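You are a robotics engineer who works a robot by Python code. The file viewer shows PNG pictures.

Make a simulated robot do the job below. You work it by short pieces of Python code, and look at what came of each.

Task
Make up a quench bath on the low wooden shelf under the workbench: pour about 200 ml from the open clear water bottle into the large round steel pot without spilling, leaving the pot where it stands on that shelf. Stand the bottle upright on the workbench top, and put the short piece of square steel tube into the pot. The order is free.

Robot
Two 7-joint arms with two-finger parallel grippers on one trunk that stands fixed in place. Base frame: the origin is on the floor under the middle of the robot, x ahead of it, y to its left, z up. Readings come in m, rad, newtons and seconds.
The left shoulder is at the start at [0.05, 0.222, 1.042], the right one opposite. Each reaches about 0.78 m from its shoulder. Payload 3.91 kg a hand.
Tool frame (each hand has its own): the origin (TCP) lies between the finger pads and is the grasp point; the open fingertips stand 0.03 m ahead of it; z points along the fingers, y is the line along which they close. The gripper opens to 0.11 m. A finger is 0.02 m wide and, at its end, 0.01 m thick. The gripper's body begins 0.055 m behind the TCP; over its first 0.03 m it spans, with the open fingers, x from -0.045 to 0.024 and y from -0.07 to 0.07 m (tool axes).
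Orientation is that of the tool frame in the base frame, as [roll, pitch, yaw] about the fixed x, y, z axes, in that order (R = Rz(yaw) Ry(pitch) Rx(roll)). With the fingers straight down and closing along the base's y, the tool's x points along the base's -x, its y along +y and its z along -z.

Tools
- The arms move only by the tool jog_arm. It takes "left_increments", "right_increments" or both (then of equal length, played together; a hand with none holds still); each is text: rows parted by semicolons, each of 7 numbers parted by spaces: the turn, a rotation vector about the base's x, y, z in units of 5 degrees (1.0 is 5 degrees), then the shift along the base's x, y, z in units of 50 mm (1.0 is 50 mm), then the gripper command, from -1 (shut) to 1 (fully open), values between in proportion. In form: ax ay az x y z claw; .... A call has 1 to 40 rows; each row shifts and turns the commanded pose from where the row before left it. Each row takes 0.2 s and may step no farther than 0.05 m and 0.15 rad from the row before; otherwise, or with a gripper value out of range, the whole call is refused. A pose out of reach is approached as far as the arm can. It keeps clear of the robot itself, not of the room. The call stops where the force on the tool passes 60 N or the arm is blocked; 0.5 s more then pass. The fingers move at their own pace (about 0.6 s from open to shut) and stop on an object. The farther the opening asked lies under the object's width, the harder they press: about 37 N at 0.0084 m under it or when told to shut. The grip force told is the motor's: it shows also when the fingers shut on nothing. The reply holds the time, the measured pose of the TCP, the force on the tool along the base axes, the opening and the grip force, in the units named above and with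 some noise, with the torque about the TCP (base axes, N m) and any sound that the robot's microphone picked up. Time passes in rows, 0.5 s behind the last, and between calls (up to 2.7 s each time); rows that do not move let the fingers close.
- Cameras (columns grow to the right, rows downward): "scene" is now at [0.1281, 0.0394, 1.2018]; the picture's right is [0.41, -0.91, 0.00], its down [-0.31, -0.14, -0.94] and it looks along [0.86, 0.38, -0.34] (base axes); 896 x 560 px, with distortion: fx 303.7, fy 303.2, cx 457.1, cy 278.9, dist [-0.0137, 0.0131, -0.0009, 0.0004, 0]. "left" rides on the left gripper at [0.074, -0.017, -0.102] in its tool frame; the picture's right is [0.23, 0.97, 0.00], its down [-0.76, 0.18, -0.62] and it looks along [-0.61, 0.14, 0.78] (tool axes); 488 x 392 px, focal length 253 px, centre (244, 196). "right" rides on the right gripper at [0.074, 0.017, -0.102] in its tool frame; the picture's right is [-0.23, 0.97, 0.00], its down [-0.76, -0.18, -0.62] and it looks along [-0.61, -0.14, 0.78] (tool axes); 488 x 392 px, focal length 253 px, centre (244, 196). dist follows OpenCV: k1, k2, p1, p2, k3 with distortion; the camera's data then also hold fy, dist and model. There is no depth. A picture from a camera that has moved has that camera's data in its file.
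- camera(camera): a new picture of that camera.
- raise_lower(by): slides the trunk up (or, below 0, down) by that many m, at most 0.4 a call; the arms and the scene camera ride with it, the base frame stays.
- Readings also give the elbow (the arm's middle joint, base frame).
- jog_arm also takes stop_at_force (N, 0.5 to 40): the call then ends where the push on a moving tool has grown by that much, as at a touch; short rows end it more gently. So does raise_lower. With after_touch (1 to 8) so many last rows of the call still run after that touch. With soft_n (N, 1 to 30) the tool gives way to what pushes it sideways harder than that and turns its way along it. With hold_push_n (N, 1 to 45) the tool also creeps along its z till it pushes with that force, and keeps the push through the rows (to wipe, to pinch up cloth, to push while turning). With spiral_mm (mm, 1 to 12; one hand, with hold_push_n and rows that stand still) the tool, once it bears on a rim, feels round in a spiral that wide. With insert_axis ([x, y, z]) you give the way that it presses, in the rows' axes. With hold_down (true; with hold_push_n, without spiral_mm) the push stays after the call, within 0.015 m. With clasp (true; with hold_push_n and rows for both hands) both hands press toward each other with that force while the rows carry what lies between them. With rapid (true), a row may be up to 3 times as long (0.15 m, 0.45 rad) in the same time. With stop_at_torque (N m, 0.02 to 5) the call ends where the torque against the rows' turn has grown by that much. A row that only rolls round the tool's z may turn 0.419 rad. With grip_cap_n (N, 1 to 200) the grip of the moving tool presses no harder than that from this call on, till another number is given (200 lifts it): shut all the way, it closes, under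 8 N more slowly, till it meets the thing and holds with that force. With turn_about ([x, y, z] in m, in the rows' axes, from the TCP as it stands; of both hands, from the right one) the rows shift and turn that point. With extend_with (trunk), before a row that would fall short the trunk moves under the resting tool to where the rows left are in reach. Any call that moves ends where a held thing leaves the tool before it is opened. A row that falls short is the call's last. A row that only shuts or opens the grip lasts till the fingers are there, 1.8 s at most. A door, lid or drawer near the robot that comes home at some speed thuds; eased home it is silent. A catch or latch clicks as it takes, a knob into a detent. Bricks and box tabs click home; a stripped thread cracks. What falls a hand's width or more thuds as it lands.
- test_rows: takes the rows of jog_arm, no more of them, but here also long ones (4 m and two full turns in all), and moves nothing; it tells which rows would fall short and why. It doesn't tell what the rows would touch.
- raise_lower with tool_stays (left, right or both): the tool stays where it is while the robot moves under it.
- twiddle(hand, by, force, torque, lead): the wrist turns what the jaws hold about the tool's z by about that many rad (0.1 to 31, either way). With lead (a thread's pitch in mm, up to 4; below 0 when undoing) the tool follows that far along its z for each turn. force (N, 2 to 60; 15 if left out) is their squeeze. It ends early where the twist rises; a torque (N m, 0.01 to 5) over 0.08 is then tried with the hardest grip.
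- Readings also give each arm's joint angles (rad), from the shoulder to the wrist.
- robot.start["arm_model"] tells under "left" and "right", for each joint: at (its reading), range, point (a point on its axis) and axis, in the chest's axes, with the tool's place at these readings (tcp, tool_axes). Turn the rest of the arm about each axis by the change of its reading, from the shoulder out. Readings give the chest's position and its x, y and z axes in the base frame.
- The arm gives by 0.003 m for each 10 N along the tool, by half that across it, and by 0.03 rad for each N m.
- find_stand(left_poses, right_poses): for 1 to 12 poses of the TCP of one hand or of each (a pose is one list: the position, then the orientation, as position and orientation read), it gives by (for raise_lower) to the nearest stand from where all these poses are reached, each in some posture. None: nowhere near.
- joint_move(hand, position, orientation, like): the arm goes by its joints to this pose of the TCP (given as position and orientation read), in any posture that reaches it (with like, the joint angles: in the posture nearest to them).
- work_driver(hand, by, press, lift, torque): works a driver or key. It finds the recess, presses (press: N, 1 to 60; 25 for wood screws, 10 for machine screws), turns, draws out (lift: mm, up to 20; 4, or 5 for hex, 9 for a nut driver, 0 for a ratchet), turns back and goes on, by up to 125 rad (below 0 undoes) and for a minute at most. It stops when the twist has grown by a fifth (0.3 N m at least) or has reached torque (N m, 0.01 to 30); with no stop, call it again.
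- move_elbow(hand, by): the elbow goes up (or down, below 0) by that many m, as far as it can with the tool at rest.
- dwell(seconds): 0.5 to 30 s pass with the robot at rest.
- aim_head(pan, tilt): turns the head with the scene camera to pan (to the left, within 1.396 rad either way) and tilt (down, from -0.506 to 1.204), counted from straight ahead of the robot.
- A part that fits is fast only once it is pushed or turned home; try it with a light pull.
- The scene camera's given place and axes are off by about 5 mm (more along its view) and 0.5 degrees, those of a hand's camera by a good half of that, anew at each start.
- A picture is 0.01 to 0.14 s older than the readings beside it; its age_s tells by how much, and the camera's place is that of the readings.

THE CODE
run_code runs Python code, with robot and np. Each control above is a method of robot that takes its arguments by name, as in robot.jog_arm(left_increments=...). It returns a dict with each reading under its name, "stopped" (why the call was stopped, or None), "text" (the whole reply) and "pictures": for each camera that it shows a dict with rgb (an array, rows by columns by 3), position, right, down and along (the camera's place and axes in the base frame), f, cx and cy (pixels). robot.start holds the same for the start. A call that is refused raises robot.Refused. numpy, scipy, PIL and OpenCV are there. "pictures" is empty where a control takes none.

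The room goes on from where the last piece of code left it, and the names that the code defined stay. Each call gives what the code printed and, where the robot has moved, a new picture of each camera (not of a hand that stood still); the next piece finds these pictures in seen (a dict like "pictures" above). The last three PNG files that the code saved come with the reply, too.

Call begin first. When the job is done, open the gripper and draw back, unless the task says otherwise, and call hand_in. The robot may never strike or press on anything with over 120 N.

Request:
begin()

```text
The code runs in /workdir/runs/start0.
t: 0.0
left_position: [0.3166, 0.4551, 1.2336]
left_orientation: [3.141, 0.0, 3.141]
left_force: [-1.0, 0.5, -0.5]
left_torque: [-0.02, 0.0, -0.01]
left_finger_gap: 0.11
left_gripper_force: 0.1
left_joint angles: [-0.005, 2.534, 0.103, 1.091, 2.463, -2.011, -0.209]
left_elbow: [0.0698, 0.3896, 1.2845]
right_position: [0.2784, 0.0317, 1.1947]
right_orientation: [-3.141, 0.001, -3.142]
right_force: [0.2, -0.1, 0.0]
right_torque: [-0.01, 0.04, 0.0]
right_finger_gap: 0.1101
right_gripper_force: 0.1
right_joint angles: [2.325, 0.065, -1.244, 1.339, -0.845, 2.011, -1.567]
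right_elbow: [0.2633, -0.2234, 1.2495]
trunk travel left (down, up): [-0.284, 0.199]
chest position: [0.0006, 0.0006, 1.0405]
chest axes: [[1.0, 0.0002, 0.0], [-0.0002, 1.0, 0.0], [0.0, 0.0, 1.0]]
head pan, tilt: [0.421, 0.351]
at 0 s; pictures: scene, right, left
```

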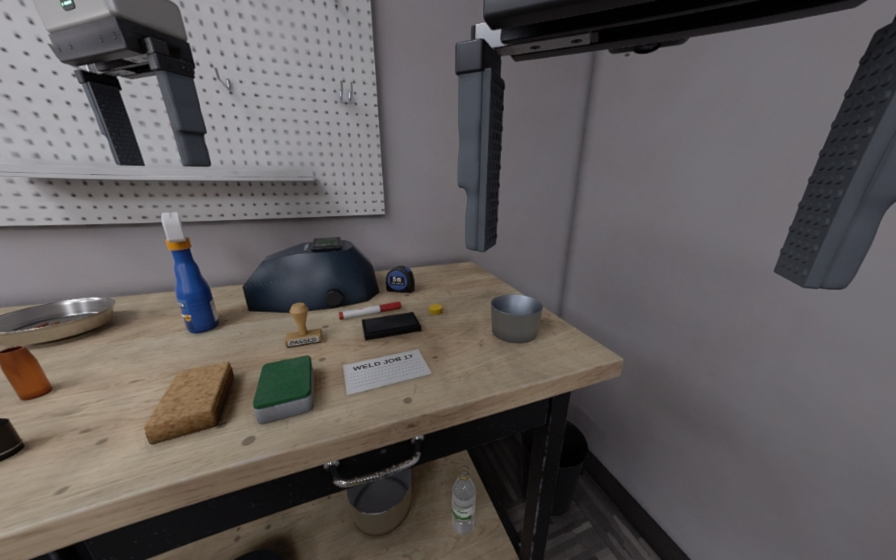

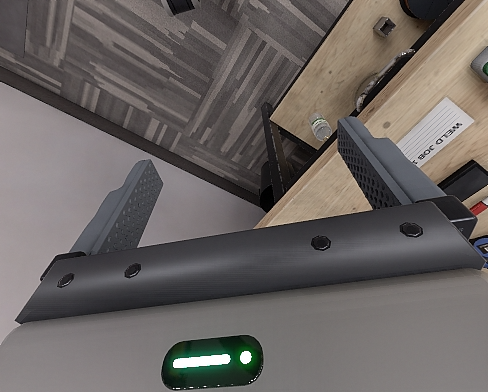

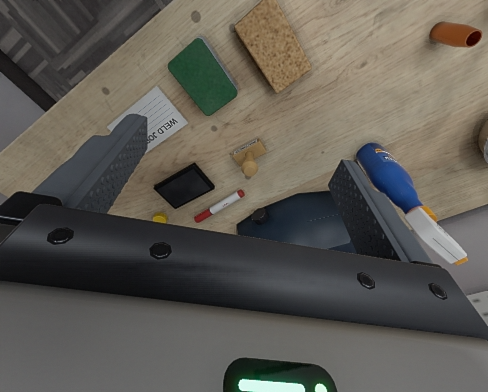

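```python
import time, json
for k,v in robot.start.items():
    if k=='pictures':
        for c,p in v.items():
            print(c,{a:(b if a!='rgb' else b.shape) for a,b in p.items()})
    else: print(k, v)
print([m for m in dir(robot) if not m.startswith('_')])
```

```text
stopped None
text t: 0.0
left_position: [0.3166, 0.4551, 1.2336]
left_orientation: [3.141, 0.0, 3.141]
left_force: [-1.0, 0.5, -0.5]
left_torque: [-0.02, 0.0, -0.01]
left_finger_gap: 0.11
left_gripper_force: 0.1
left_joint angles: [-0.005, 2.534, 0.103, 1.091, 2.463, -2.011, -0.209]
left_elbow: [0.0698, 0.3896, 1.2845]
right_position: [0.2784, 0.0317, 1.1947]
right_orientation: [-3.141, 0.001, -3.142]
right_force: [0.2, -0.1, 0.0]
right_torque: [-0.01, 0.04, 0.0]
right_finger_gap: 0.1101
right_gripper_force: 0.1
right_joint angles: [2.325, 0.065, -1.244, 1.339, -0.845, 2.011, -1.567]
right_elbow: [0.2633, -0.2234, 1.2495]
trunk travel left (down, up): [-0.284, 0.199]
chest position: [0.0006, 0.0006, 1.0405]
chest axes: [[1.0, 0.0002, 0.0], [-0.0002, 1.0, 0.0], [0.0, 0.0, 1.0]]
head pan, tilt: [0.421, 0.351]
t 0.0
left_position [0.3166, 0.4551, 1.2336]
left_orientation [3.141, 0.0, 3.141]
left_force [-1.0, 0.5, -0.5]
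left_torque [-0.02, 0.0, -0.01]
left_finger_gap 0.11
left_gripper_force 0.1
left_joint angles [-0.005, 2.534, 0.103, 1.091, 2.463, -2.011, -0.209]
left_elbow [0.0698, 0.3896, 1.2845]
right_position [0.2784, 0.0317, 1.1947]
right_orientation [-3.141, 0.001, -3.142]
right_force [0.2, -0.1, 0.0]
right_torque [-0.01, 0.04, 0.0]
right_finger_gap 0.1101
right_gripper_force 0.1
right_joint angles [2.325, 0.065, -1.244, 1.339, -0.845, 2.011, -1.567]
right_elbow [0.2633, -0.2234, 1.2495]
trunk travel left (down, up) [-0.284, 0.199]
chest position [0.0006, 0.0006, 1.0405]
chest axes [[1.0, 0.0002, 0.0], [-0.0002, 1.0, 0.0], [0.0, 0.0, 1.0]]
head pan, tilt [0.421, 0.351]
scene {'position': array([0.1281, 0.0394, 1.2018]), 'right': array([ 0.4082, -0.9129,  0.    ]), 'down': array([-0.313 , -0.14  , -0.9394]), 'along': array([ 0.8576,  0.3834, -0.3429]), 'f': 303.7, 'cx': 457.1, 'cy': 278.9, 'fy': 303.2, 'dist': array([-0.0137,  0.0131, -0.0009,  0.0004,  0.    ]), 'model': 'radial', 'age_s': 0.048, 'rgb': (560, 896, 3)}
right {'position': array([0.2044, 0.0508, 1.2977]), 'right': array([ 0.2291,  0.9735, -0.0012]), 'down': array([ 0.7604, -0.1782,  0.6245]), 'along': array([ 0.6077, -0.144 , -0.781 ]), 'f': 253.2, 'cx': 244.0, 'cy': 196.0, 'age_s': 0.029, 'rgb': (392, 488, 3)}
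left {'position': array([0.2438, 0.4374, 1.3371]), 'right': array([-0.2275,  0.9737, -0.    ]), 'down': array([0.7606, 0.1777, 0.6245]), 'along': array([ 0.6082,  0.142 , -0.781 ]), 'f': 253.2, 'cx': 244.0, 'cy': 196.0, 'age_s': 0.027, 'rgb': (392, 488, 3)}
arm_model {'left': {'at': [-0.00611, 2.53474, 0.1028, 1.09153, 2.46336, -2.0101, -0.20909], 'range': [[-1.15192, 2.96706], [-0.40143, 2.56563], [-2.56563, 2.56563], [0.03491, 2.51327], [-2.86234, 2.86234], [-2.00713, 2.00713], [-3.00197, 3.00197]], 'point': [[0.05, 0.1578, 0.0], [0.05, 0.2222, 0.0], [0.0504, 0.2732, 0.0733], [0.0714, 0.3903, 0.2455], [0.1439, 0.4185, 0.2988], [0.3173, 0.4554, 0.3821], [0.3173, 0.4554, 0.3271]], 'axis': [[0.0, -1.0, 0.0], [1.0, 0.0, -0.0061], [-0.005, -0.5703, -0.8214], [0.0992, 0.8171, -0.5679], [-0.8853, -0.1881, -0.4253], [0.2078, -0.9782, 0.0001], [0.0, 0.0001, 1.0]], 'slides': [False, False, False, False, False, False, False], 'tcp': [0.3173, 0.4554, 0.1921], 'tool_axes': [[-1.0, -0.0003, 0.0], [-0.0003, 1.0, -0.0001], [0.0, -0.0001, -1.0]]}, 'right': {'at': [2.32443, 0.06528, -1.24494, 1.33919, -0.84404, 2.0101, -1.568], 'range': [[-1.15192, 2.96706], [-0.40143, 2.56563], [-2.56563, 2.56563], [0.03491, 2.51327], [-2.86234, 2.86234], [-2.00713, 2.00713], [-3.00197, 3.00197]], 'point': [[0.05, -0.1578, 0.0], [0.05, -0.2222, 0.0], [0.115, -0.2281, 0.061], [0.2631, -0.2227, 0.2087], [0.2778, -0.1449, 0.2599], [0.2774, 0.0323, 0.3432], [0.2774, 0.0323, 0.2882]], 'axis': [[0.0, -1.0, 0.0], [0.6842, 0.0, -0.7293], [0.7277, -0.0652, 0.6828], [-0.6634, -0.3194, 0.6766], [-0.0023, 0.9052, 0.4251], [-1.0, -0.0026, 0.0002], [-0.0002, -0.0003, -1.0]], 'slides': [False, False, False, False, False, False, False], 'tcp': [0.2774, 0.0323, 0.1532], 'tool_axes': [[-1.0, 0.0002, 0.0002], [0.0002, 1.0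, -0.0003], [-0.0002, -0.0003, -1.0]]}}
['Refused', 'start']
at 0 s; pictures: none, as the robot has not moved
```

```python
import cv2, pickle
from PIL import Image
from scipy.spatial.transform import Rotation as Rot
np.set_printoptions(precision=4, suppress=True, linewidth=160)
PICS={}
def save(p,name,scale=1,crop=None):
    im=p['rgb'] if isinstance(p,dict) else p
    if crop is not None:
        x0,y0,x1,y1=crop; im=im[y0:y1,x0:x1]
    im=np.ascontiguousarray(im)
    if scale!=1: im=cv2.resize(im,None,fx=scale,fy=scale,interpolation=cv2.INTER_CUBIC)
    Image.fromarray(im.astype(np.uint8)).save(name+'.png')
def cam(c,name=None):
    r=robot.camera(camera=c); p=r['pictures'][c]
    if name: PICS[name]=p
    return p
def ray(p,u,v):
    fx=p['f']; fy=p.get('fy',fx)
    if 'dist' in p and p['dist'] is not None:
        K=np.array([[fx,0,p['cx']],[0,fy,p['cy']],[0,0,1.]])
        x,y=cv2.undistortPoints(np.array([[[u,v]]],float),K,np.array(p['dist'],float))[0,0]
    else:
        x=(u-p['cx'])/fx; y=(v-p['cy'])/fy
    d=np.array(p['along'])+x*np.array(p['right'])+y*np.array(p['down'])
    return np.array(p['position'],float), d/np.linalg.norm(d)
def proj(p,P):
    P=np.atleast_2d(np.array(P,float))-np.array(p['position'])
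    X=np.stack([P@np.array(p['right']),P@np.array(p['down']),P@np.array(p['along'])],1)
    fx=p['f']; fy=p.get('fy',fx)
    x=X[:,0]/X[:,2]; y=X[:,1]/X[:,2]
    if 'dist' in p and p['dist'] is not None:
        k1,k2,p1,p2,k3=p['dist']; r2=x*x+y*y; f=1+k1*r2+k2*r2**2+k3*r2**3
        x,y=x*f+2*p1*x*y+p2*(r2+2*x*x), y*f+p1*(r2+2*y*y)+2*p2*x*y
    return np.stack([fx*x+p['cx'],fy*y+p['cy']],1)
def onz(p,u,v,z):
    o,d=ray(p,u,v); return o+d*(z-o[2])/d[2]
def tri(obs):
    A=np.zeros((3,3));b=np.zeros(3);R=[]
    for p,u,v in obs:
        o,d=ray(p,u,v); M=np.eye(3)-np.outer(d,d); A+=M;b+=M@o;R.append((o,M))
    X=np.linalg.solve(A,b)
    return X,[float(np.linalg.norm(M@(X-o))) for o,M in R]
for c,p in robot.start['pictures'].items(): PICS['start_'+c]=p
r=robot.aim_head(pan=0.42,tilt=0.95); print(r['text'])
p=cam('scene','s1'); save(p,'s1',1.6)
r=robot.aim_head(pan=1.1,tilt=0.7)
p=cam('scene','s2'); save(p,'s2',1.6)
r=robot.aim_head(pan=-0.5,tilt=0.8)
p=cam('scene','s3'); save(p,'s3',1.6)
for k in ['s1','s2','s3']: print({a:b for a,b in PICS[k].items() if a!='rgb'})
```

```text
t: 1.0
left_position: [0.3167, 0.4551, 1.2336]
left_orientation: [3.141, 0.0, 3.141]
left_force: [0.3, 0.4, 0.3]
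left_torque: [0.03, -0.01, 0.0]
left_finger_gap: 0.11
left_gripper_force: 0.1
left_joint angles: [-0.007, 2.534, 0.103, 1.091, 2.463, -2.011, -0.209]
left_elbow: [0.0698, 0.3896, 1.2845]
right_position: [0.2784, 0.0316, 1.1947]
right_orientation: [-3.141, 0.001, -3.142]
right_force: [-0.4, -0.1, 1.1]
right_torque: [0.02, 0.0, 0.02]
right_finger_gap: 0.1101
right_gripper_force: 0.1
right_joint angles: [2.325, 0.065, -1.244, 1.339, -0.845, 2.011, -1.567]
right_elbow: [0.2633, -0.2234, 1.2495]
trunk travel left (down, up): [-0.284, 0.199]
chest position: [0.0006, 0.0006, 1.0405]
chest axes: [[1.0, 0.0, 0.0], [0.0, 1.0, 0.0], [0.0, 0.0, 1.0]]
head pan, tilt: [0.421, 0.408]
cut short: leg 1
{'position': array([0.1275, 0.0391, 1.1961]), 'right': array([ 0.408, -0.913,  0.   ]), 'down': array([-0.3631, -0.1623, -0.9175]), 'along': array([ 0.8377,  0.3743, -0.3977]), 'f': 303.7, 'cx': 457.1, 'cy': 278.9, 'fy': 303.2, 'dist': array([-0.0137,  0.0131, -0.0009,  0.0004,  0.    ]), 'model': 'radial', 'age_s': 0.023}
{'position': array([0.0797, 0.0782, 1.1693]), 'right': array([ 0.8917, -0.4526,  0.    ]), 'down': array([-0.2911, -0.5736, -0.7656]), 'along': array([ 0.3465,  0.6827, -0.6433]), 'f': 303.7, 'cx': 457.1, 'cy': 278.9, 'fy': 303.2, 'dist': array([-0.0137,  0.0131, -0.0009,  0.0004,  0.    ]), 'model': 'radial', 'age_s': 0.05}
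{'position': array([ 0.1131, -0.0398,  1.1608]), 'right': array([-0.4784, -0.8782,  0.    ]), 'down': array([-0.6289,  0.3426, -0.6979]), 'along': array([ 0.6129, -0.3339, -0.7162]), 'f': 303.7, 'cx': 457.1, 'cy': 278.9, 'fy': 303.2, 'dist': array([-0.0137,  0.0131, -0.0009,  0.0004,  0.    ]), 'model': 'radial', 'age_s': 0.025}
at 6 s; pictures: scene, s1.png, s2.png, s3.png
```

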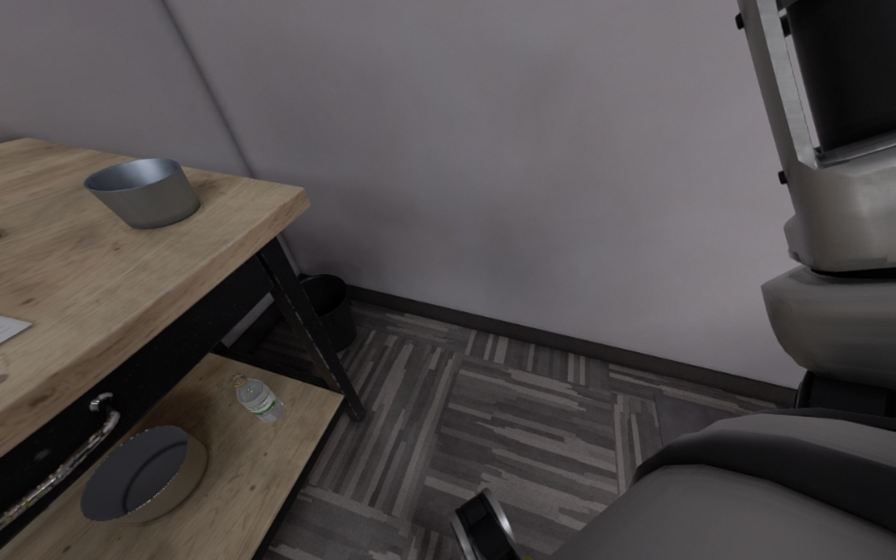

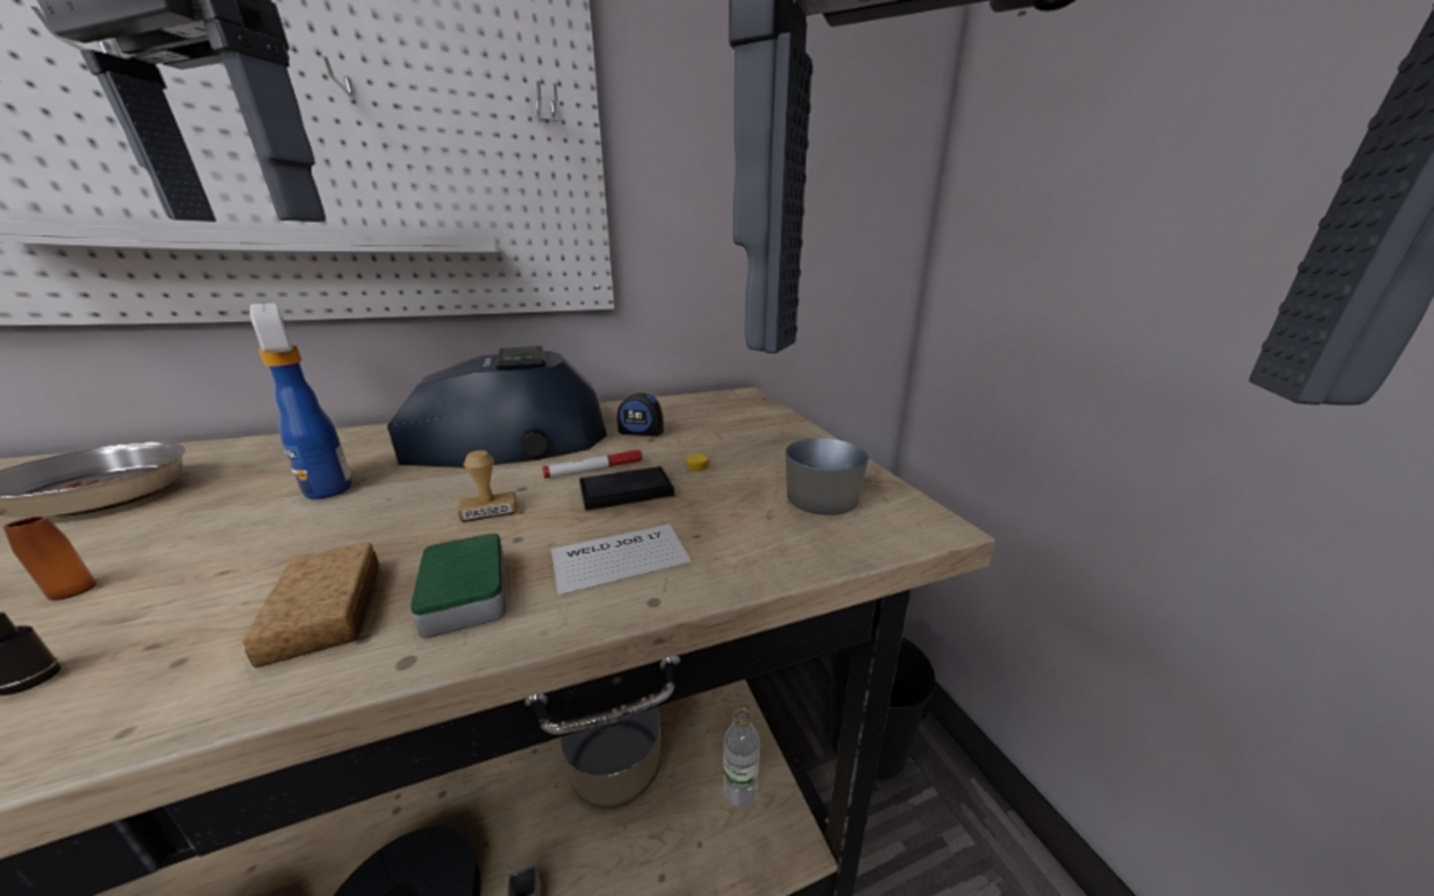

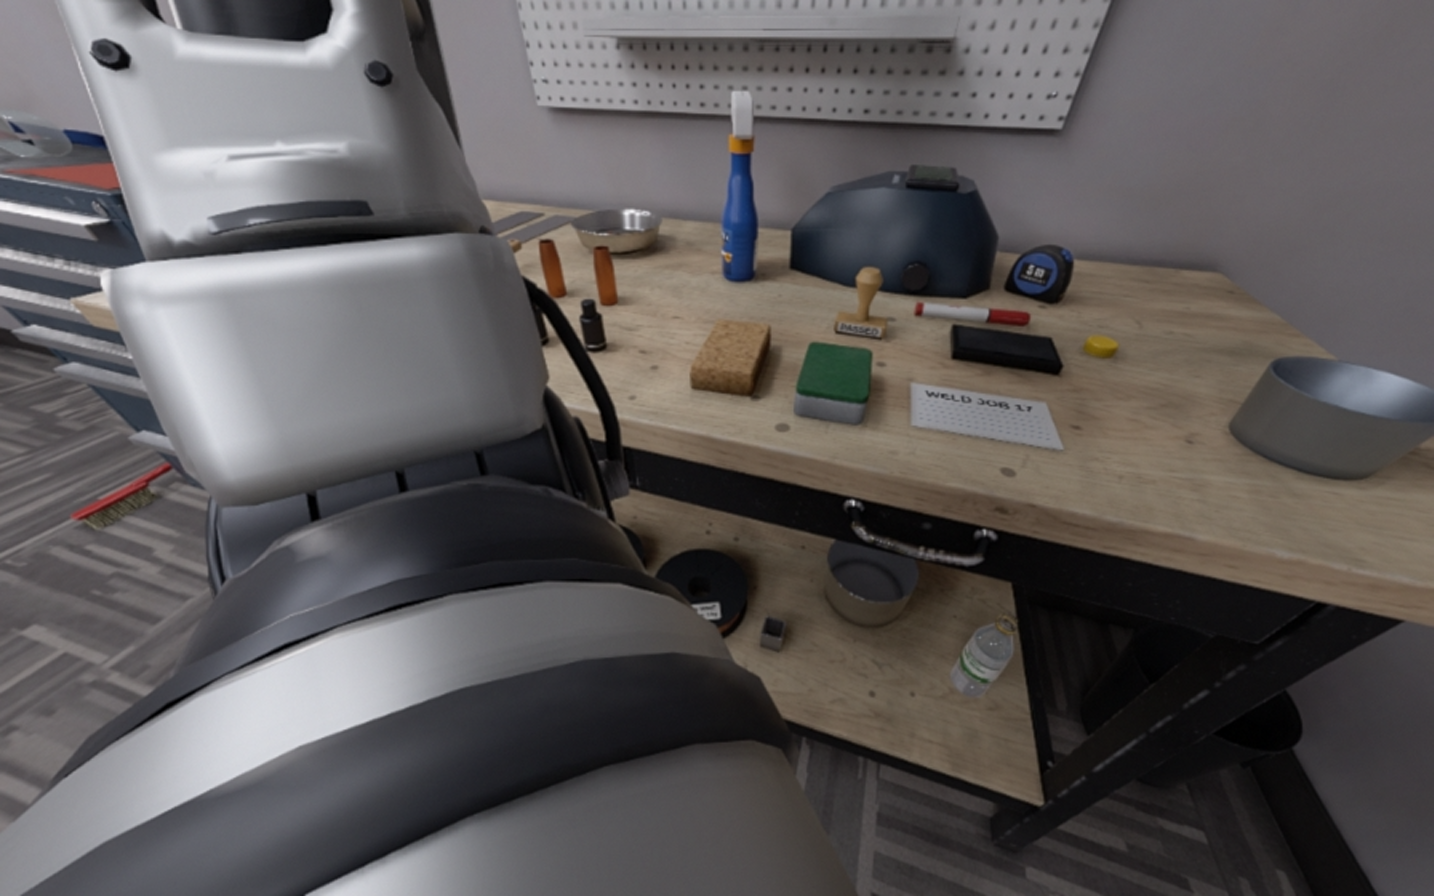

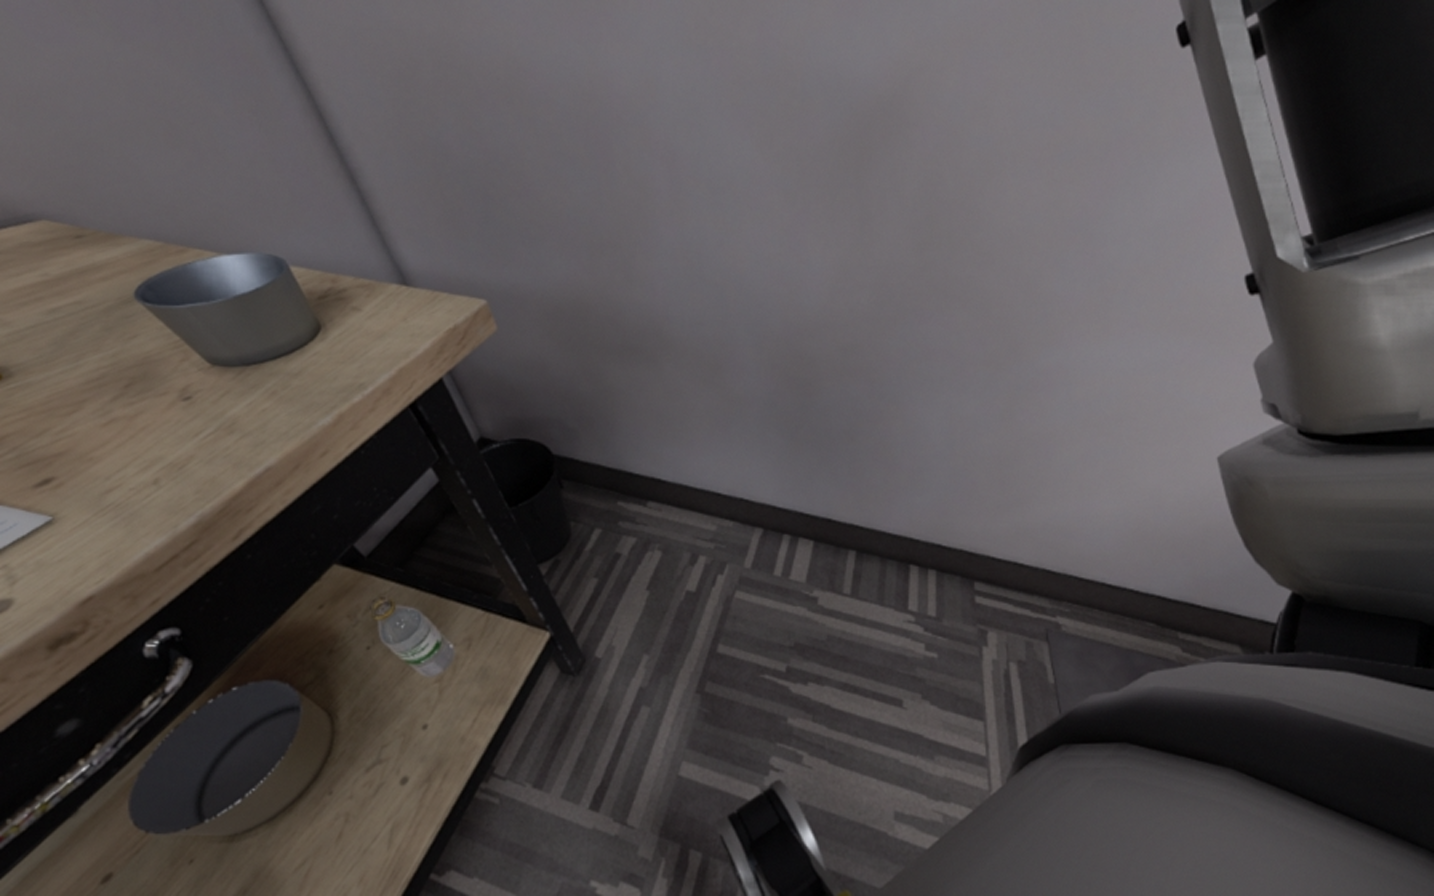

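```python
print(r['text'])
save(PICS['s2'],'a',4,(440,320,700,540))
save(PICS['s3'],'b',4,(60,320,400,560))
save(PICS['start_right'],'c',4,(240,0,488,220))
```

```text
t: 6.3
left_position: [0.3167, 0.4551, 1.2336]
left_orientation: [3.141, 0.0, 3.141]
left_force: [-0.1, -1.1, -1.1]
left_torque: [-0.03, -0.03, -0.01]
left_finger_gap: 0.11
left_gripper_force: 0.1
left_joint angles: [-0.005, 2.534, 0.103, 1.091, 2.463, -2.011, -0.209]
left_elbow: [0.0698, 0.3896, 1.2845]
right_position: [0.2784, 0.0316, 1.1947]
right_orientation: [-3.141, 0.001, -3.142]
right_force: [-1.4, 0.2, 0.4]
right_torque: [0.03, -0.02, -0.03]
right_finger_gap: 0.1101
right_gripper_force: 0.1
right_joint angles: [2.325, 0.065, -1.244, 1.339, -0.845, 2.011, -1.567]
right_elbow: [0.2633, -0.2234, 1.2495]
trunk travel left (down, up): [-0.284, 0.199]
chest position: [0.0006, 0.0006, 1.0405]
chest axes: [[1.0, 0.0, 0.0], [0.0, 1.0, 0.0], [0.0, 0.0, 1.0]]
head pan, tilt: [-0.499, 0.798]
at 6 s; pictures: a.png, b.png, c.png
```

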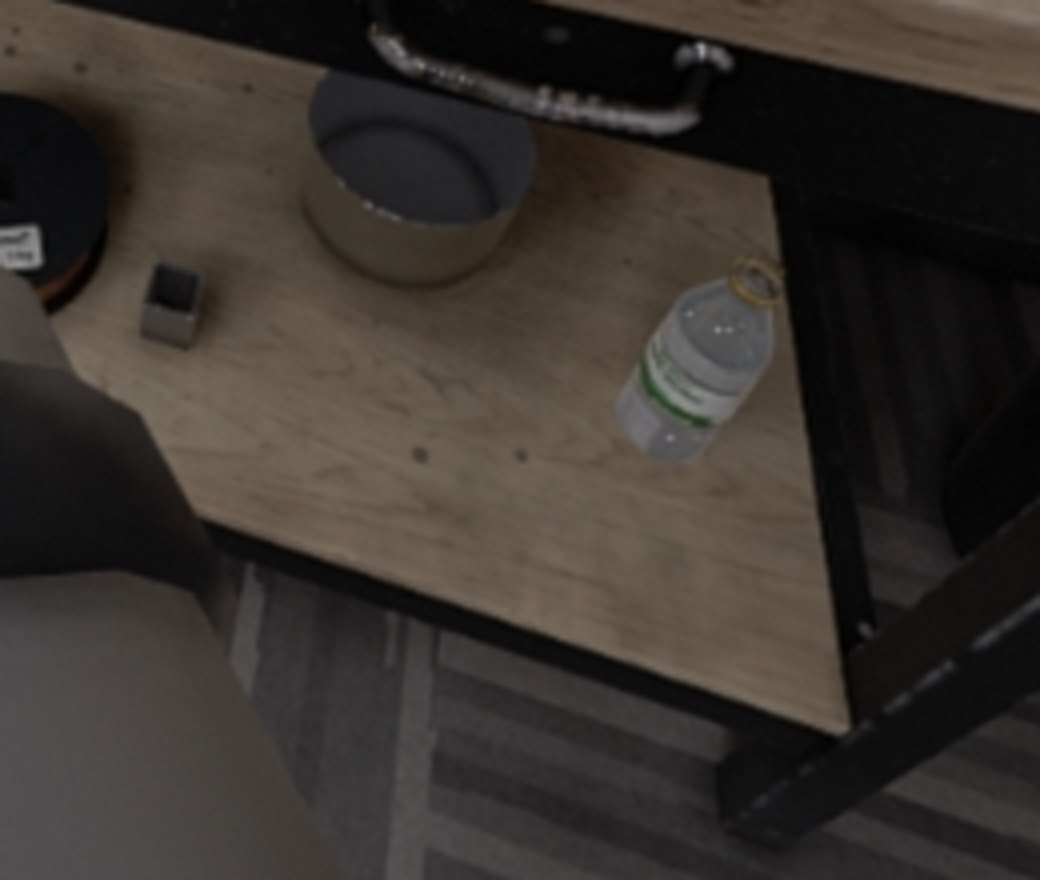

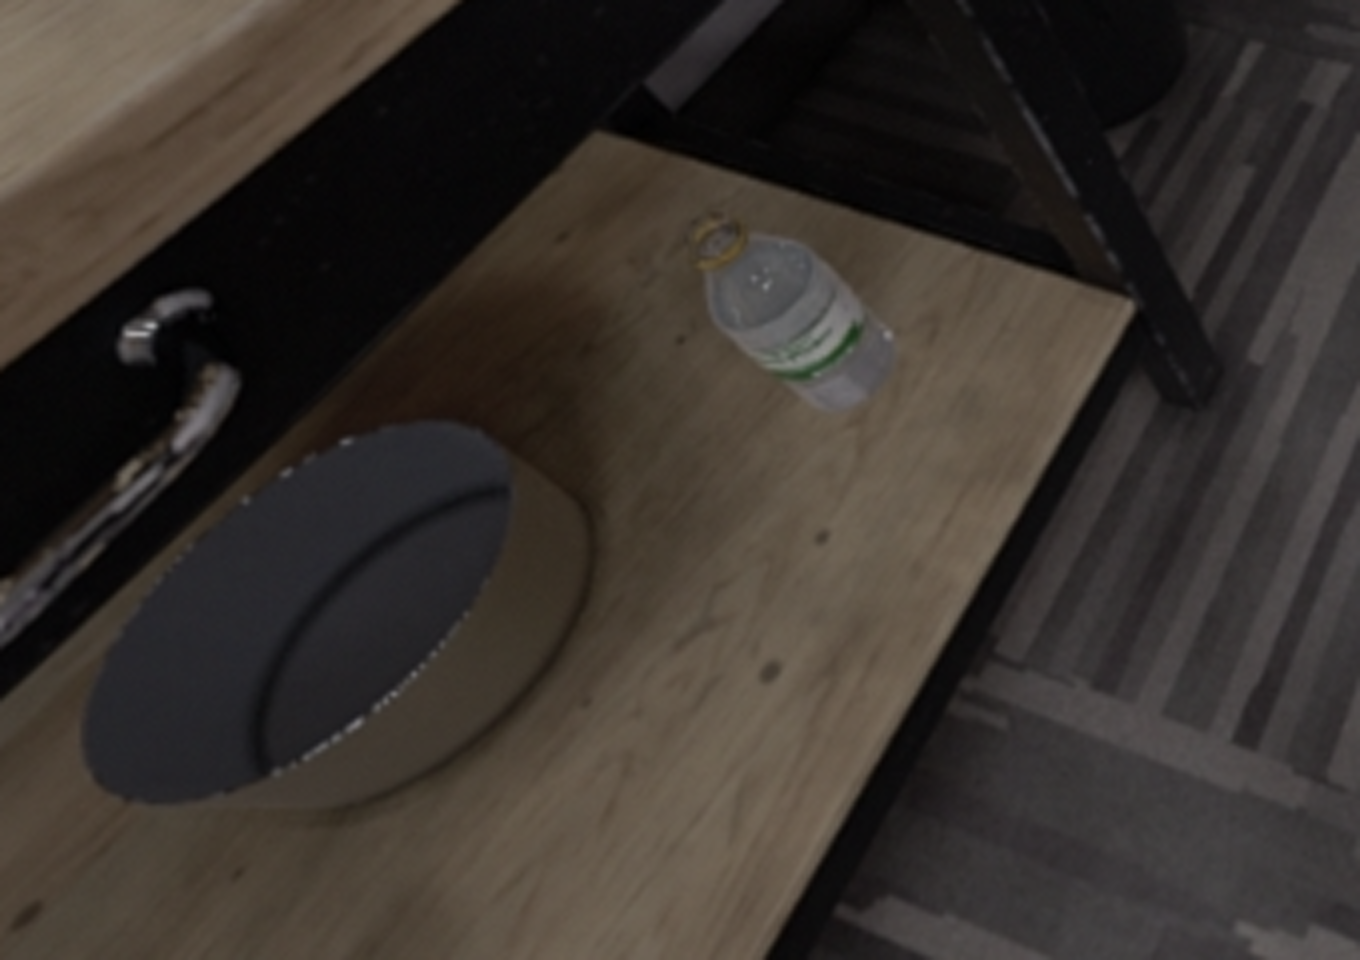

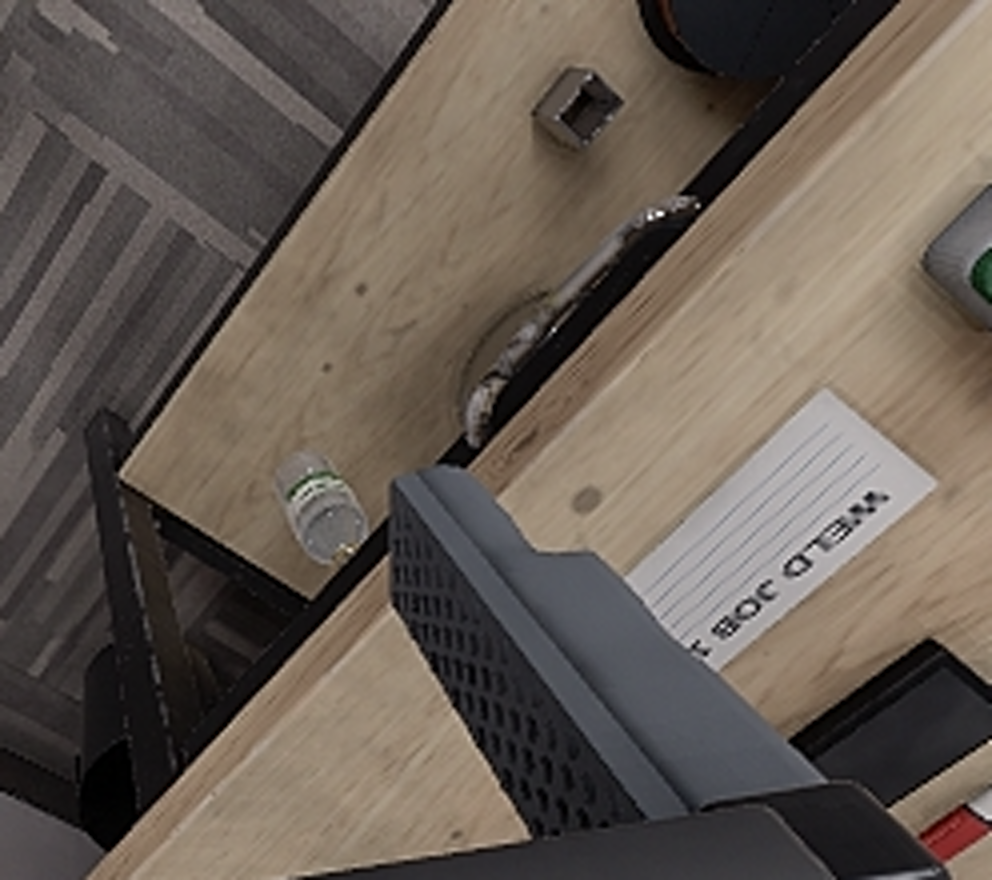

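```python
s2,s3,s1,sr,sl,ss=[PICS[k] for k in ['s2','s3','s1','start_right','start_left','start_scene']]
def A(u,v): return (s2,440+(u+.5)/4-.5,320+(v+.5)/4-.5)
def B(u,v): return (s3,60+(u+.5)/4-.5,320+(v+.5)/4-.5)
def C(u,v): return (sr,240+(u+.5)/4-.5,(v+.5)/4-.5)
print('knot1',tri([A(420,455),B(770,671),C(361,289)]))
print('knot2',tri([A(521,455),B(822,538),C(327,367)]))
print('shelf corner',tri([A(850,735),B(1135,302),C(119,475)]))
print('bottle ring',tri([A(755,283),B(720,245)]))
print('tube top',tri([A(175,288),C(588,103)]))
print('card c1',tri([(s2,1062/1.6,448/1.6),(s3,52/1.6,518/1.6),(s1,690/1.6,562/1.6),(ss,431,374),(sl,188,123)][:4]))
print('card c2',tri([(s2,909/1.6,427/1.6),(s1,559/1.6,594/1.6),(ss,348,395),C(826,388),(sl,157,86)]))
print('knot top',tri([(s2,1008/1.6,472/1.6),(s1,654/1.6,602/1.6),(ss,408,400),C(586,500),(sl,106,91)]))
```

```text
knot1 (array([0.4786, 0.3067, 0.2932]), [0.014976209136189524, 0.013192446840572667, 0.014556168204169245])
knot2 (array([0.5423, 0.2746, 0.291 ]), [0.014185584596292935, 0.013313479189786832, 0.014175486586625452])
shelf corner (array([0.6071, 0.0623, 0.281 ]), [0.013714307802351108, 0.012606838439620488, 0.012322693893615573])
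bottle ring (array([0.5803, 0.222 , 0.5543]), [0.005364570100260239, 0.0053645701002602])
tube top (array([0.41  , 0.5299, 0.196 ]), [0.001294850477209862, 0.0012948504772099586])
card c1 (array([0.4381, 0.2175, 0.9296]), [0.002666297519380626, 0.0043062411053416605, 0.0009799193121984204, 0.0009567463557124725])
card c2 (array([0.3913, 0.3265, 0.8931]), [0.00383624477926019, 0.0049352199551546015, 0.004713992342896112, 0.006295305067243373, 0.003616230833009989])
knot top (array([0.4198, 0.242 , 0.8922]), [0.004097670465568715, 0.004890241582406758, 0.0049894325275928195, 0.004973671248765294, 0.002842856374760447])
at 6 s; pictures: none, as the robot has not moved
```

```python
def S(p,u,v,z,s=1.6): return onz(p,(u+.5)/s-.5,(v+.5)/s-.5,z)
print('wall base', S(s3,560,480,0),S(s3,753,527,0),S(s3,1275,650,0))
print('leg foot', S(s3,573,673,0), S(s2,1005,852,0))
print('top corner FR', S(s3,487,300,.89), S(s1,994,540,.89))
print('top corner BR', S(s3,43,220,.89), S(s1,757,388,.89),S(s2,1220,272,.89))
print('front edge', S(s1,0,790,.89),S(s1,500,665,.89),S(s2,570,412,.89),S(s2,1433,585,.89), S(s2,75,298,.89))
for z in [.2,.25,.29]:
    print(z,'shelf corner',S(s3,550,633,z),S(s2,1044,805,z),'back',S(s3,336,565,z),'front',S(s3,403,895,z),S(s2,790,722,z))
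print('wheel', S(s3,770,830,0.08))
for pan,tilt,n in [(0.0,0.85,'s4'),(0.75,0.9,'s5'),(0.1,1.15,'s6')]:
    r=robot.aim_head(pan=pan,tilt=tilt); print(r['head pan, tilt'],r['stopped'],r['text'][-60:])
    p=cam('scene',n); save(p,n,1.6)
```

```text
wall base [ 1.2347 -0.0387  0.    ] [ 0.7932 -0.4801  0.    ] [-0.0953 -1.3824  0.    ]
leg foot [0.6413 0.088  0.    ] [0.6299 0.0302 0.    ]
top corner FR [ 0.6735 -0.0366  0.89  ] [ 0.6534 -0.0415  0.89  ]
top corner BR [1.165  0.4479 0.89  ] [1.0904 0.4084 0.89  ] [1.0959 0.4068 0.89  ]
front edge [0.1288 0.5126 0.89  ] [0.3073 0.317  0.89  ] [0.1129 0.493  0.89  ] [0.5739 0.0414 0.89  ] [-0.4255  1.0584  0.89  ]
0.2 shelf corner [0.6489 0.085  0.2   ] [0.6438 0.0512 0.2   ] back [1.0325 0.4674 0.2   ] front [0.3639 0.3666 0.2   ] [0.338  0.3483 0.2   ]
0.25 shelf corner [0.621  0.0785 0.25  ] [0.6147 0.0526 0.25  ] back [0.9847 0.441  0.25  ] front [0.3509 0.3455 0.25  ] [0.3247 0.3344 0.25  ]
0.29 shelf corner [0.5987 0.0733 0.29  ] [0.5915 0.0537 0.29  ] back [0.9464 0.4199 0.29  ] front [0.3404 0.3285 0.29  ] [0.314  0.3232 0.29  ]
wheel [ 0.1771 -0.1512  0.08  ]
[-0.204, 0.831] None  0.0, 1.0]]
head pan, tilt: [-0.204, 0.831]
cut short: leg 1
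[-0.204, 0.831] None  0.0, 1.0]]
head pan, tilt: [-0.204, 0.831]
cut short: leg 1
[-0.204, 0.831] None  0.0, 1.0]]
head pan, tilt: [-0.204, 0.831]
cut short: leg 1
at 10 s; pictures: scene, s4.png, s5.png, s6.png
```

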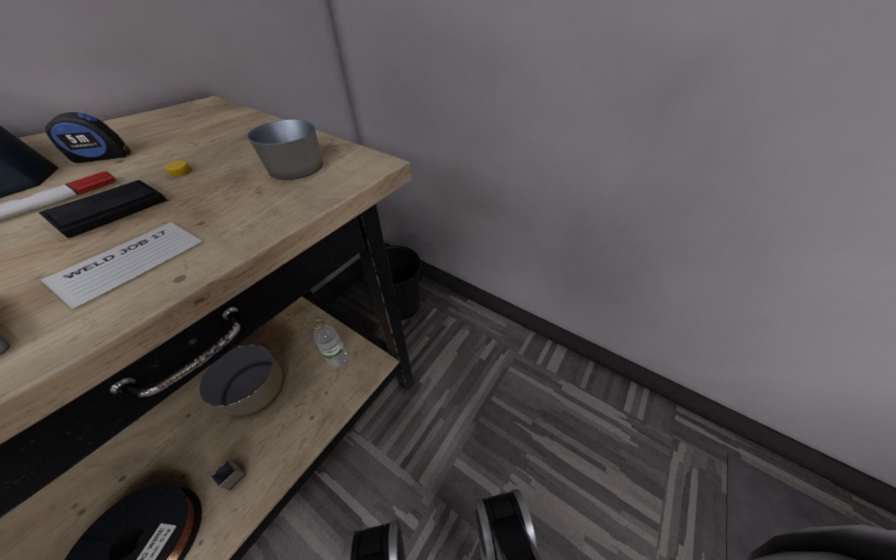

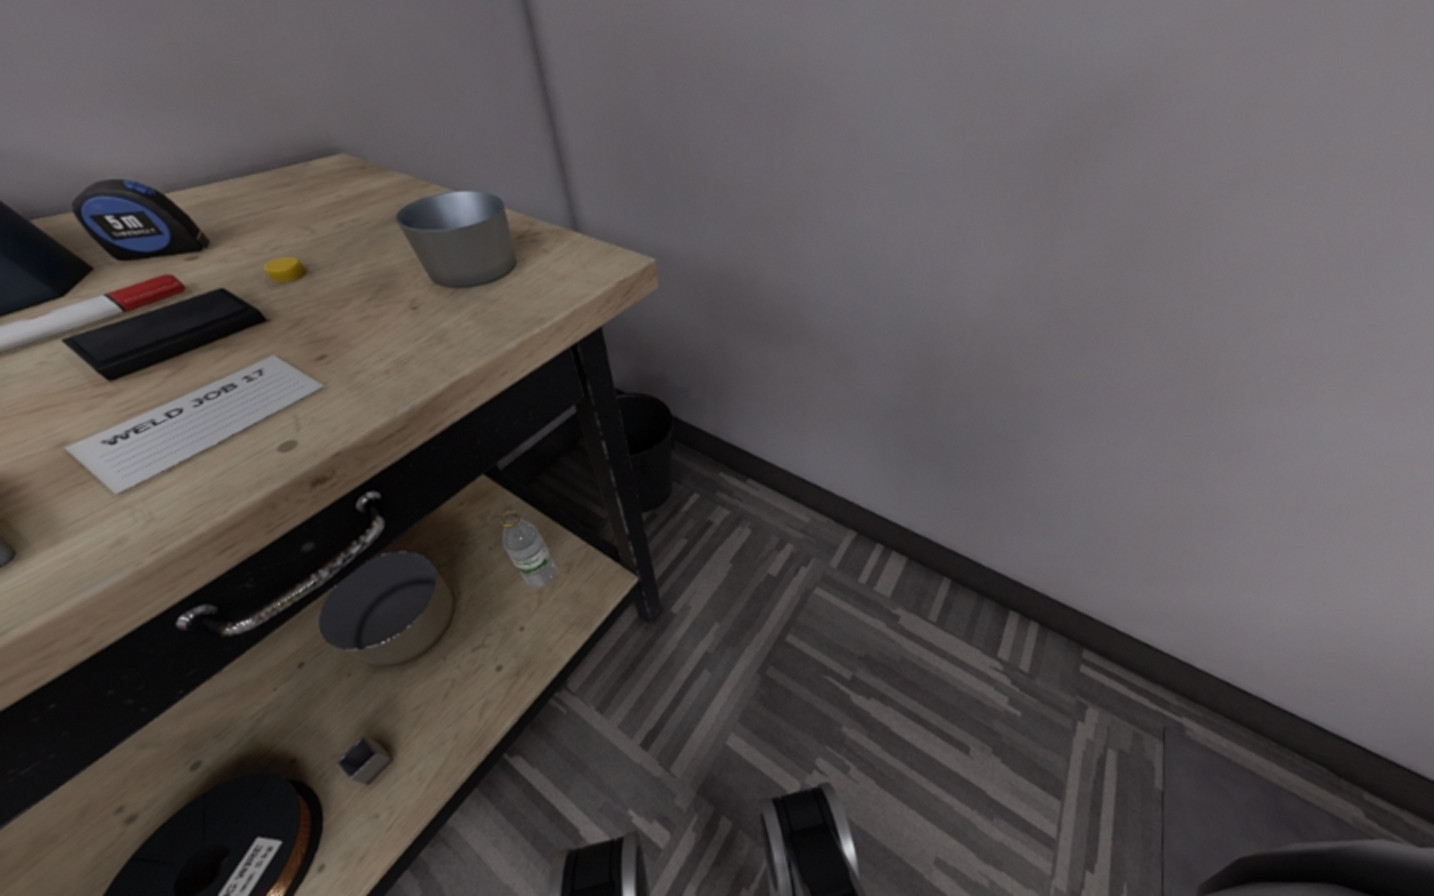

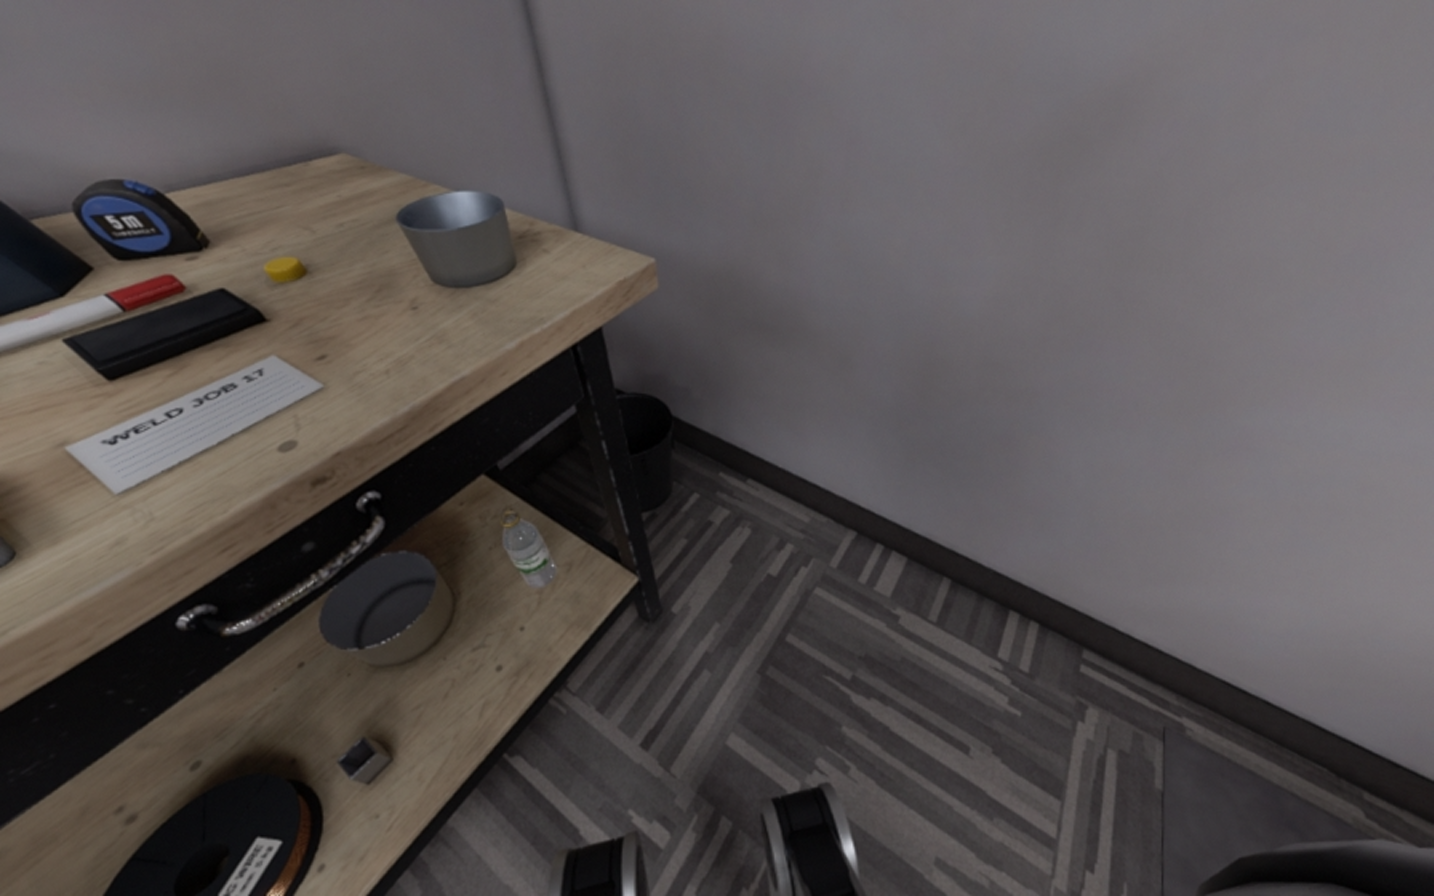

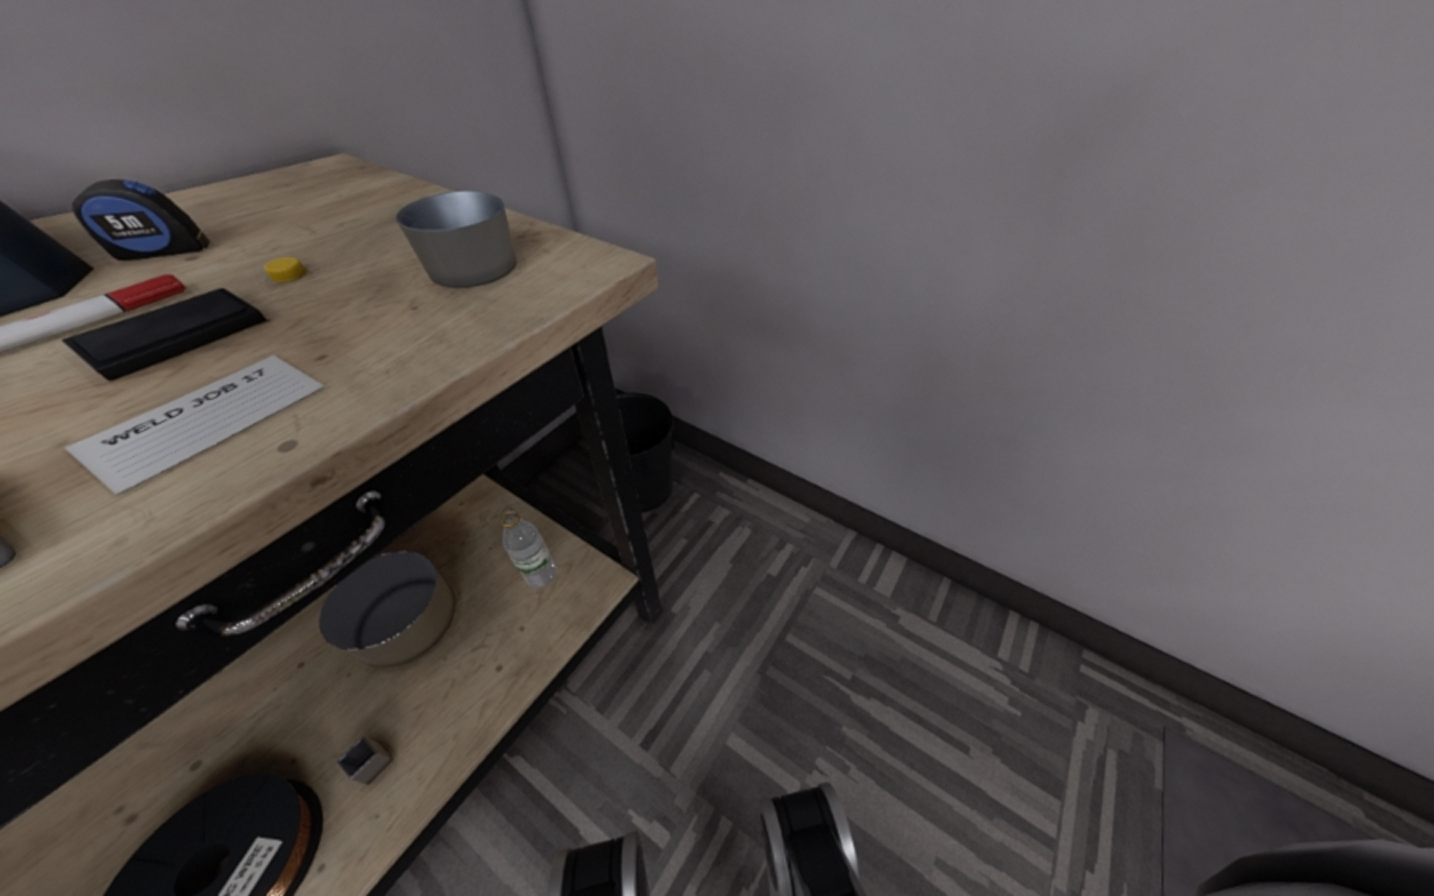

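```python
AM=robot.start['arm_model']
def fk(hand,q,chest):
    m=AM[hand]; R=np.eye(3); t=np.zeros(3); pts=[];axs=[];Ts=[]
    for i in range(7):
        a=np.array(m['axis'][i],float); a/=np.linalg.norm(a); p=np.array(m['point'][i])
        pts.append(R@p+t+chest); axs.append(R@a)
        Ri=Rot.from_rotvec(a*(q[i]-m['at'][i])).as_matrix()
        t=R@(p-Ri@p)+t; R=R@Ri; Ts.append((R.copy(),t+chest))
    T=np.array(m['tool_axes']).T
    u,s,vt=np.linalg.svd(T); T=u@vt
    return R@np.array(m['tcp'])+t+chest, R@T, np.array(pts), np.array(axs), Ts
LAST={}
def upd(r):
    LAST.update({k:v for k,v in r.items() if k!='pictures'}); return r
def state():
    return upd(robot.dwell(seconds=0.5))
def pose(h): return np.array(LAST[h+'_position']), Rot.from_euler('xyz',LAST[h+'_orientation']).as_matrix()
def qs(h): return np.array(LAST[h+'_joint angles'])
def eul(R): return Rot.from_matrix(R).as_euler('xyz').tolist()
def brief(r,h='left'):
    print('t',r['t'],'stop',r['stopped'],'pos',r[h+'_position'],'ori',r[h+'_orientation'],'F',r[h+'_force'],'T',r[h+'_torque'],'gap',r[h+'_finger_gap'],r[h+'_gripper_force'],'q',r[h+'_joint angles'],'elb',r[h+'_elbow'],'chest',r['chest position'][2])
    ex=[l for l in r['text'].split('\n') if not l.startswith(('t:','left_','right_','trunk travel','chest ','head pan'))]
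    if ex: print('  ',ex)
GR={'left':1.0,'right':1.0}
def mkrows(p0,R0,wps,g,step=0.02,rstep=0.07):
    rows=[]
    for p1,R1 in wps:
        p1=np.array(p1,float); dp=p1-p0; rv=Rot.from_matrix(R1@R0.T).as_rotvec()
        n=max(1,int(np.ceil(max(np.linalg.norm(dp)/step,np.linalg.norm(rv)/rstep))))
        for i in range(n): rows.append(list(rv/n/np.radians(5))+list(dp/n/0.05)+[g])
        p0,R0=p1,R1
    return rows
def txt(rows): return '; '.join(' '.join('%.5f'%x for x in r) for r in rows)
def test(h,wps,step=0.045,rstep=0.14):
    p0,R0=pose(h); rows=mkrows(p0,R0,wps,GR[h],step,rstep)
    r=robot.test_rows(**{h+'_increments':txt(rows)}); return r
def go(h,wps,step=0.02,rstep=0.07,quiet=False,**kw):
    p0,R0=pose(h); rows=mkrows(p0,R0,wps,GR[h],step,rstep)
    for i in range(0,len(rows),40):
        r=upd(robot.jog_arm(**{h+'_increments':txt(rows[i:i+40])},**kw))
        if not quiet or r['stopped']: brief(r,h)
        if r['stopped']: break
    return r
S2=np.sqrt(.5)
def nt(P): P=np.array(P); return np.stack([(P[...,0]+P[...,1])*S2,(P[...,1]-P[...,0])*S2,P[...,2]],-1)
def xy(n,t,z): return np.array([(n-t)*S2,(n+t)*S2,z])
r=state()
for h in ['left','right']:
    p,R,pts,axs,_=fk(h,qs(h),np.array(LAST['chest position'])); print(h,p,eul(R)); print(pts)
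    p,R,pts,axs,_=fk(h,np.zeros(7),np.zeros(3)); print('zero',p);print(R); print(pts); print(axs)
p0,R0=pose('right')
print(test('right',[([0.33,-0.25,1.1],R0),([0.28,-0.35,0.95],R0)])['text'])
```

```text
left [0.3175 0.4562 1.2329] [-3.1408300102212237, 0.0007085630693106637, -3.140908546140252]
[[0.0506 0.1584 1.0405]
 [0.0506 0.2228 1.0405]
 [0.0509 0.2739 1.1138]
 [0.0717 0.3911 1.2859]
 [0.1441 0.4193 1.3393]
 [0.3174 0.4563 1.4229]
 [0.3174 0.4563 1.3679]]
zero [ 0.0501  0.2222 -0.7757]
[[-1.     -0.0002  0.0001]
 [-0.0002  1.      0.    ]
 [-0.0001  0.     -1.    ]]
[[ 0.05    0.1578  0.    ]
 [ 0.05    0.2222  0.    ]
 [ 0.05    0.2221 -0.0893]
 [ 0.07    0.2221 -0.2976]
 [ 0.05    0.2222 -0.3898]
 [ 0.05    0.2222 -0.5857]
 [ 0.0501  0.2222 -0.6407]]
[[ 0.     -1.      0.    ]
 [ 1.      0.      0.    ]
 [ 0.      0.      1.    ]
 [ 0.     -1.      0.    ]
 [-0.0001  0.      1.    ]
 [ 0.0001 -1.     -0.    ]
 [-0.0001 -0.      1.    ]]
right [0.2779 0.0329 1.194 ] [-3.141014870790938, 0.0012423030108796862, 3.140701628173944]
[[ 0.0506 -0.1572  1.0405]
 [ 0.0506 -0.2216  1.0405]
 [ 0.1156 -0.2275  1.1015]
 [ 0.2636 -0.222   1.2493]
 [ 0.2782 -0.1442  1.3006]
 [ 0.2776  0.0329  1.384 ]
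 [ 0.2777  0.0329  1.329 ]]
zero [ 0.05   -0.2221 -0.7756]
[[-1.     -0.0001 -0.    ]
 [-0.0001  1.      0.0001]
 [ 0.      0.0001 -1.    ]]
[[ 0.05   -0.1578  0.    ]
 [ 0.05   -0.2222  0.    ]
 [ 0.05   -0.2223 -0.0893]
 [ 0.07   -0.2222 -0.2976]
 [ 0.0501 -0.2222 -0.3898]
 [ 0.05   -0.2222 -0.5856]
 [ 0.05   -0.2222 -0.6406]]
[[ 0.     -1.      0.    ]
 [-1.      0.      0.0001]
 [-0.0001  0.     -1.    ]
 [ 0.     -1.     -0.0001]
 [-0.0001  0.0001 -1.    ]
 [ 0.0001 -1.     -0.0001]
 [-0.      0.0001 -1.    ]]
right hand would fall short: row 1, 2, 3, 4, 5, 6, 7, 8, 9, 10, 11, 12 (row 1: the arm would meet the robot's body; short by 0.039 m and 0.0 rad; another posture of the arm reaches the last pose; with extend_with the robot looks for a place from which the rows are in reach)
at 10 s; pictures: scene
```

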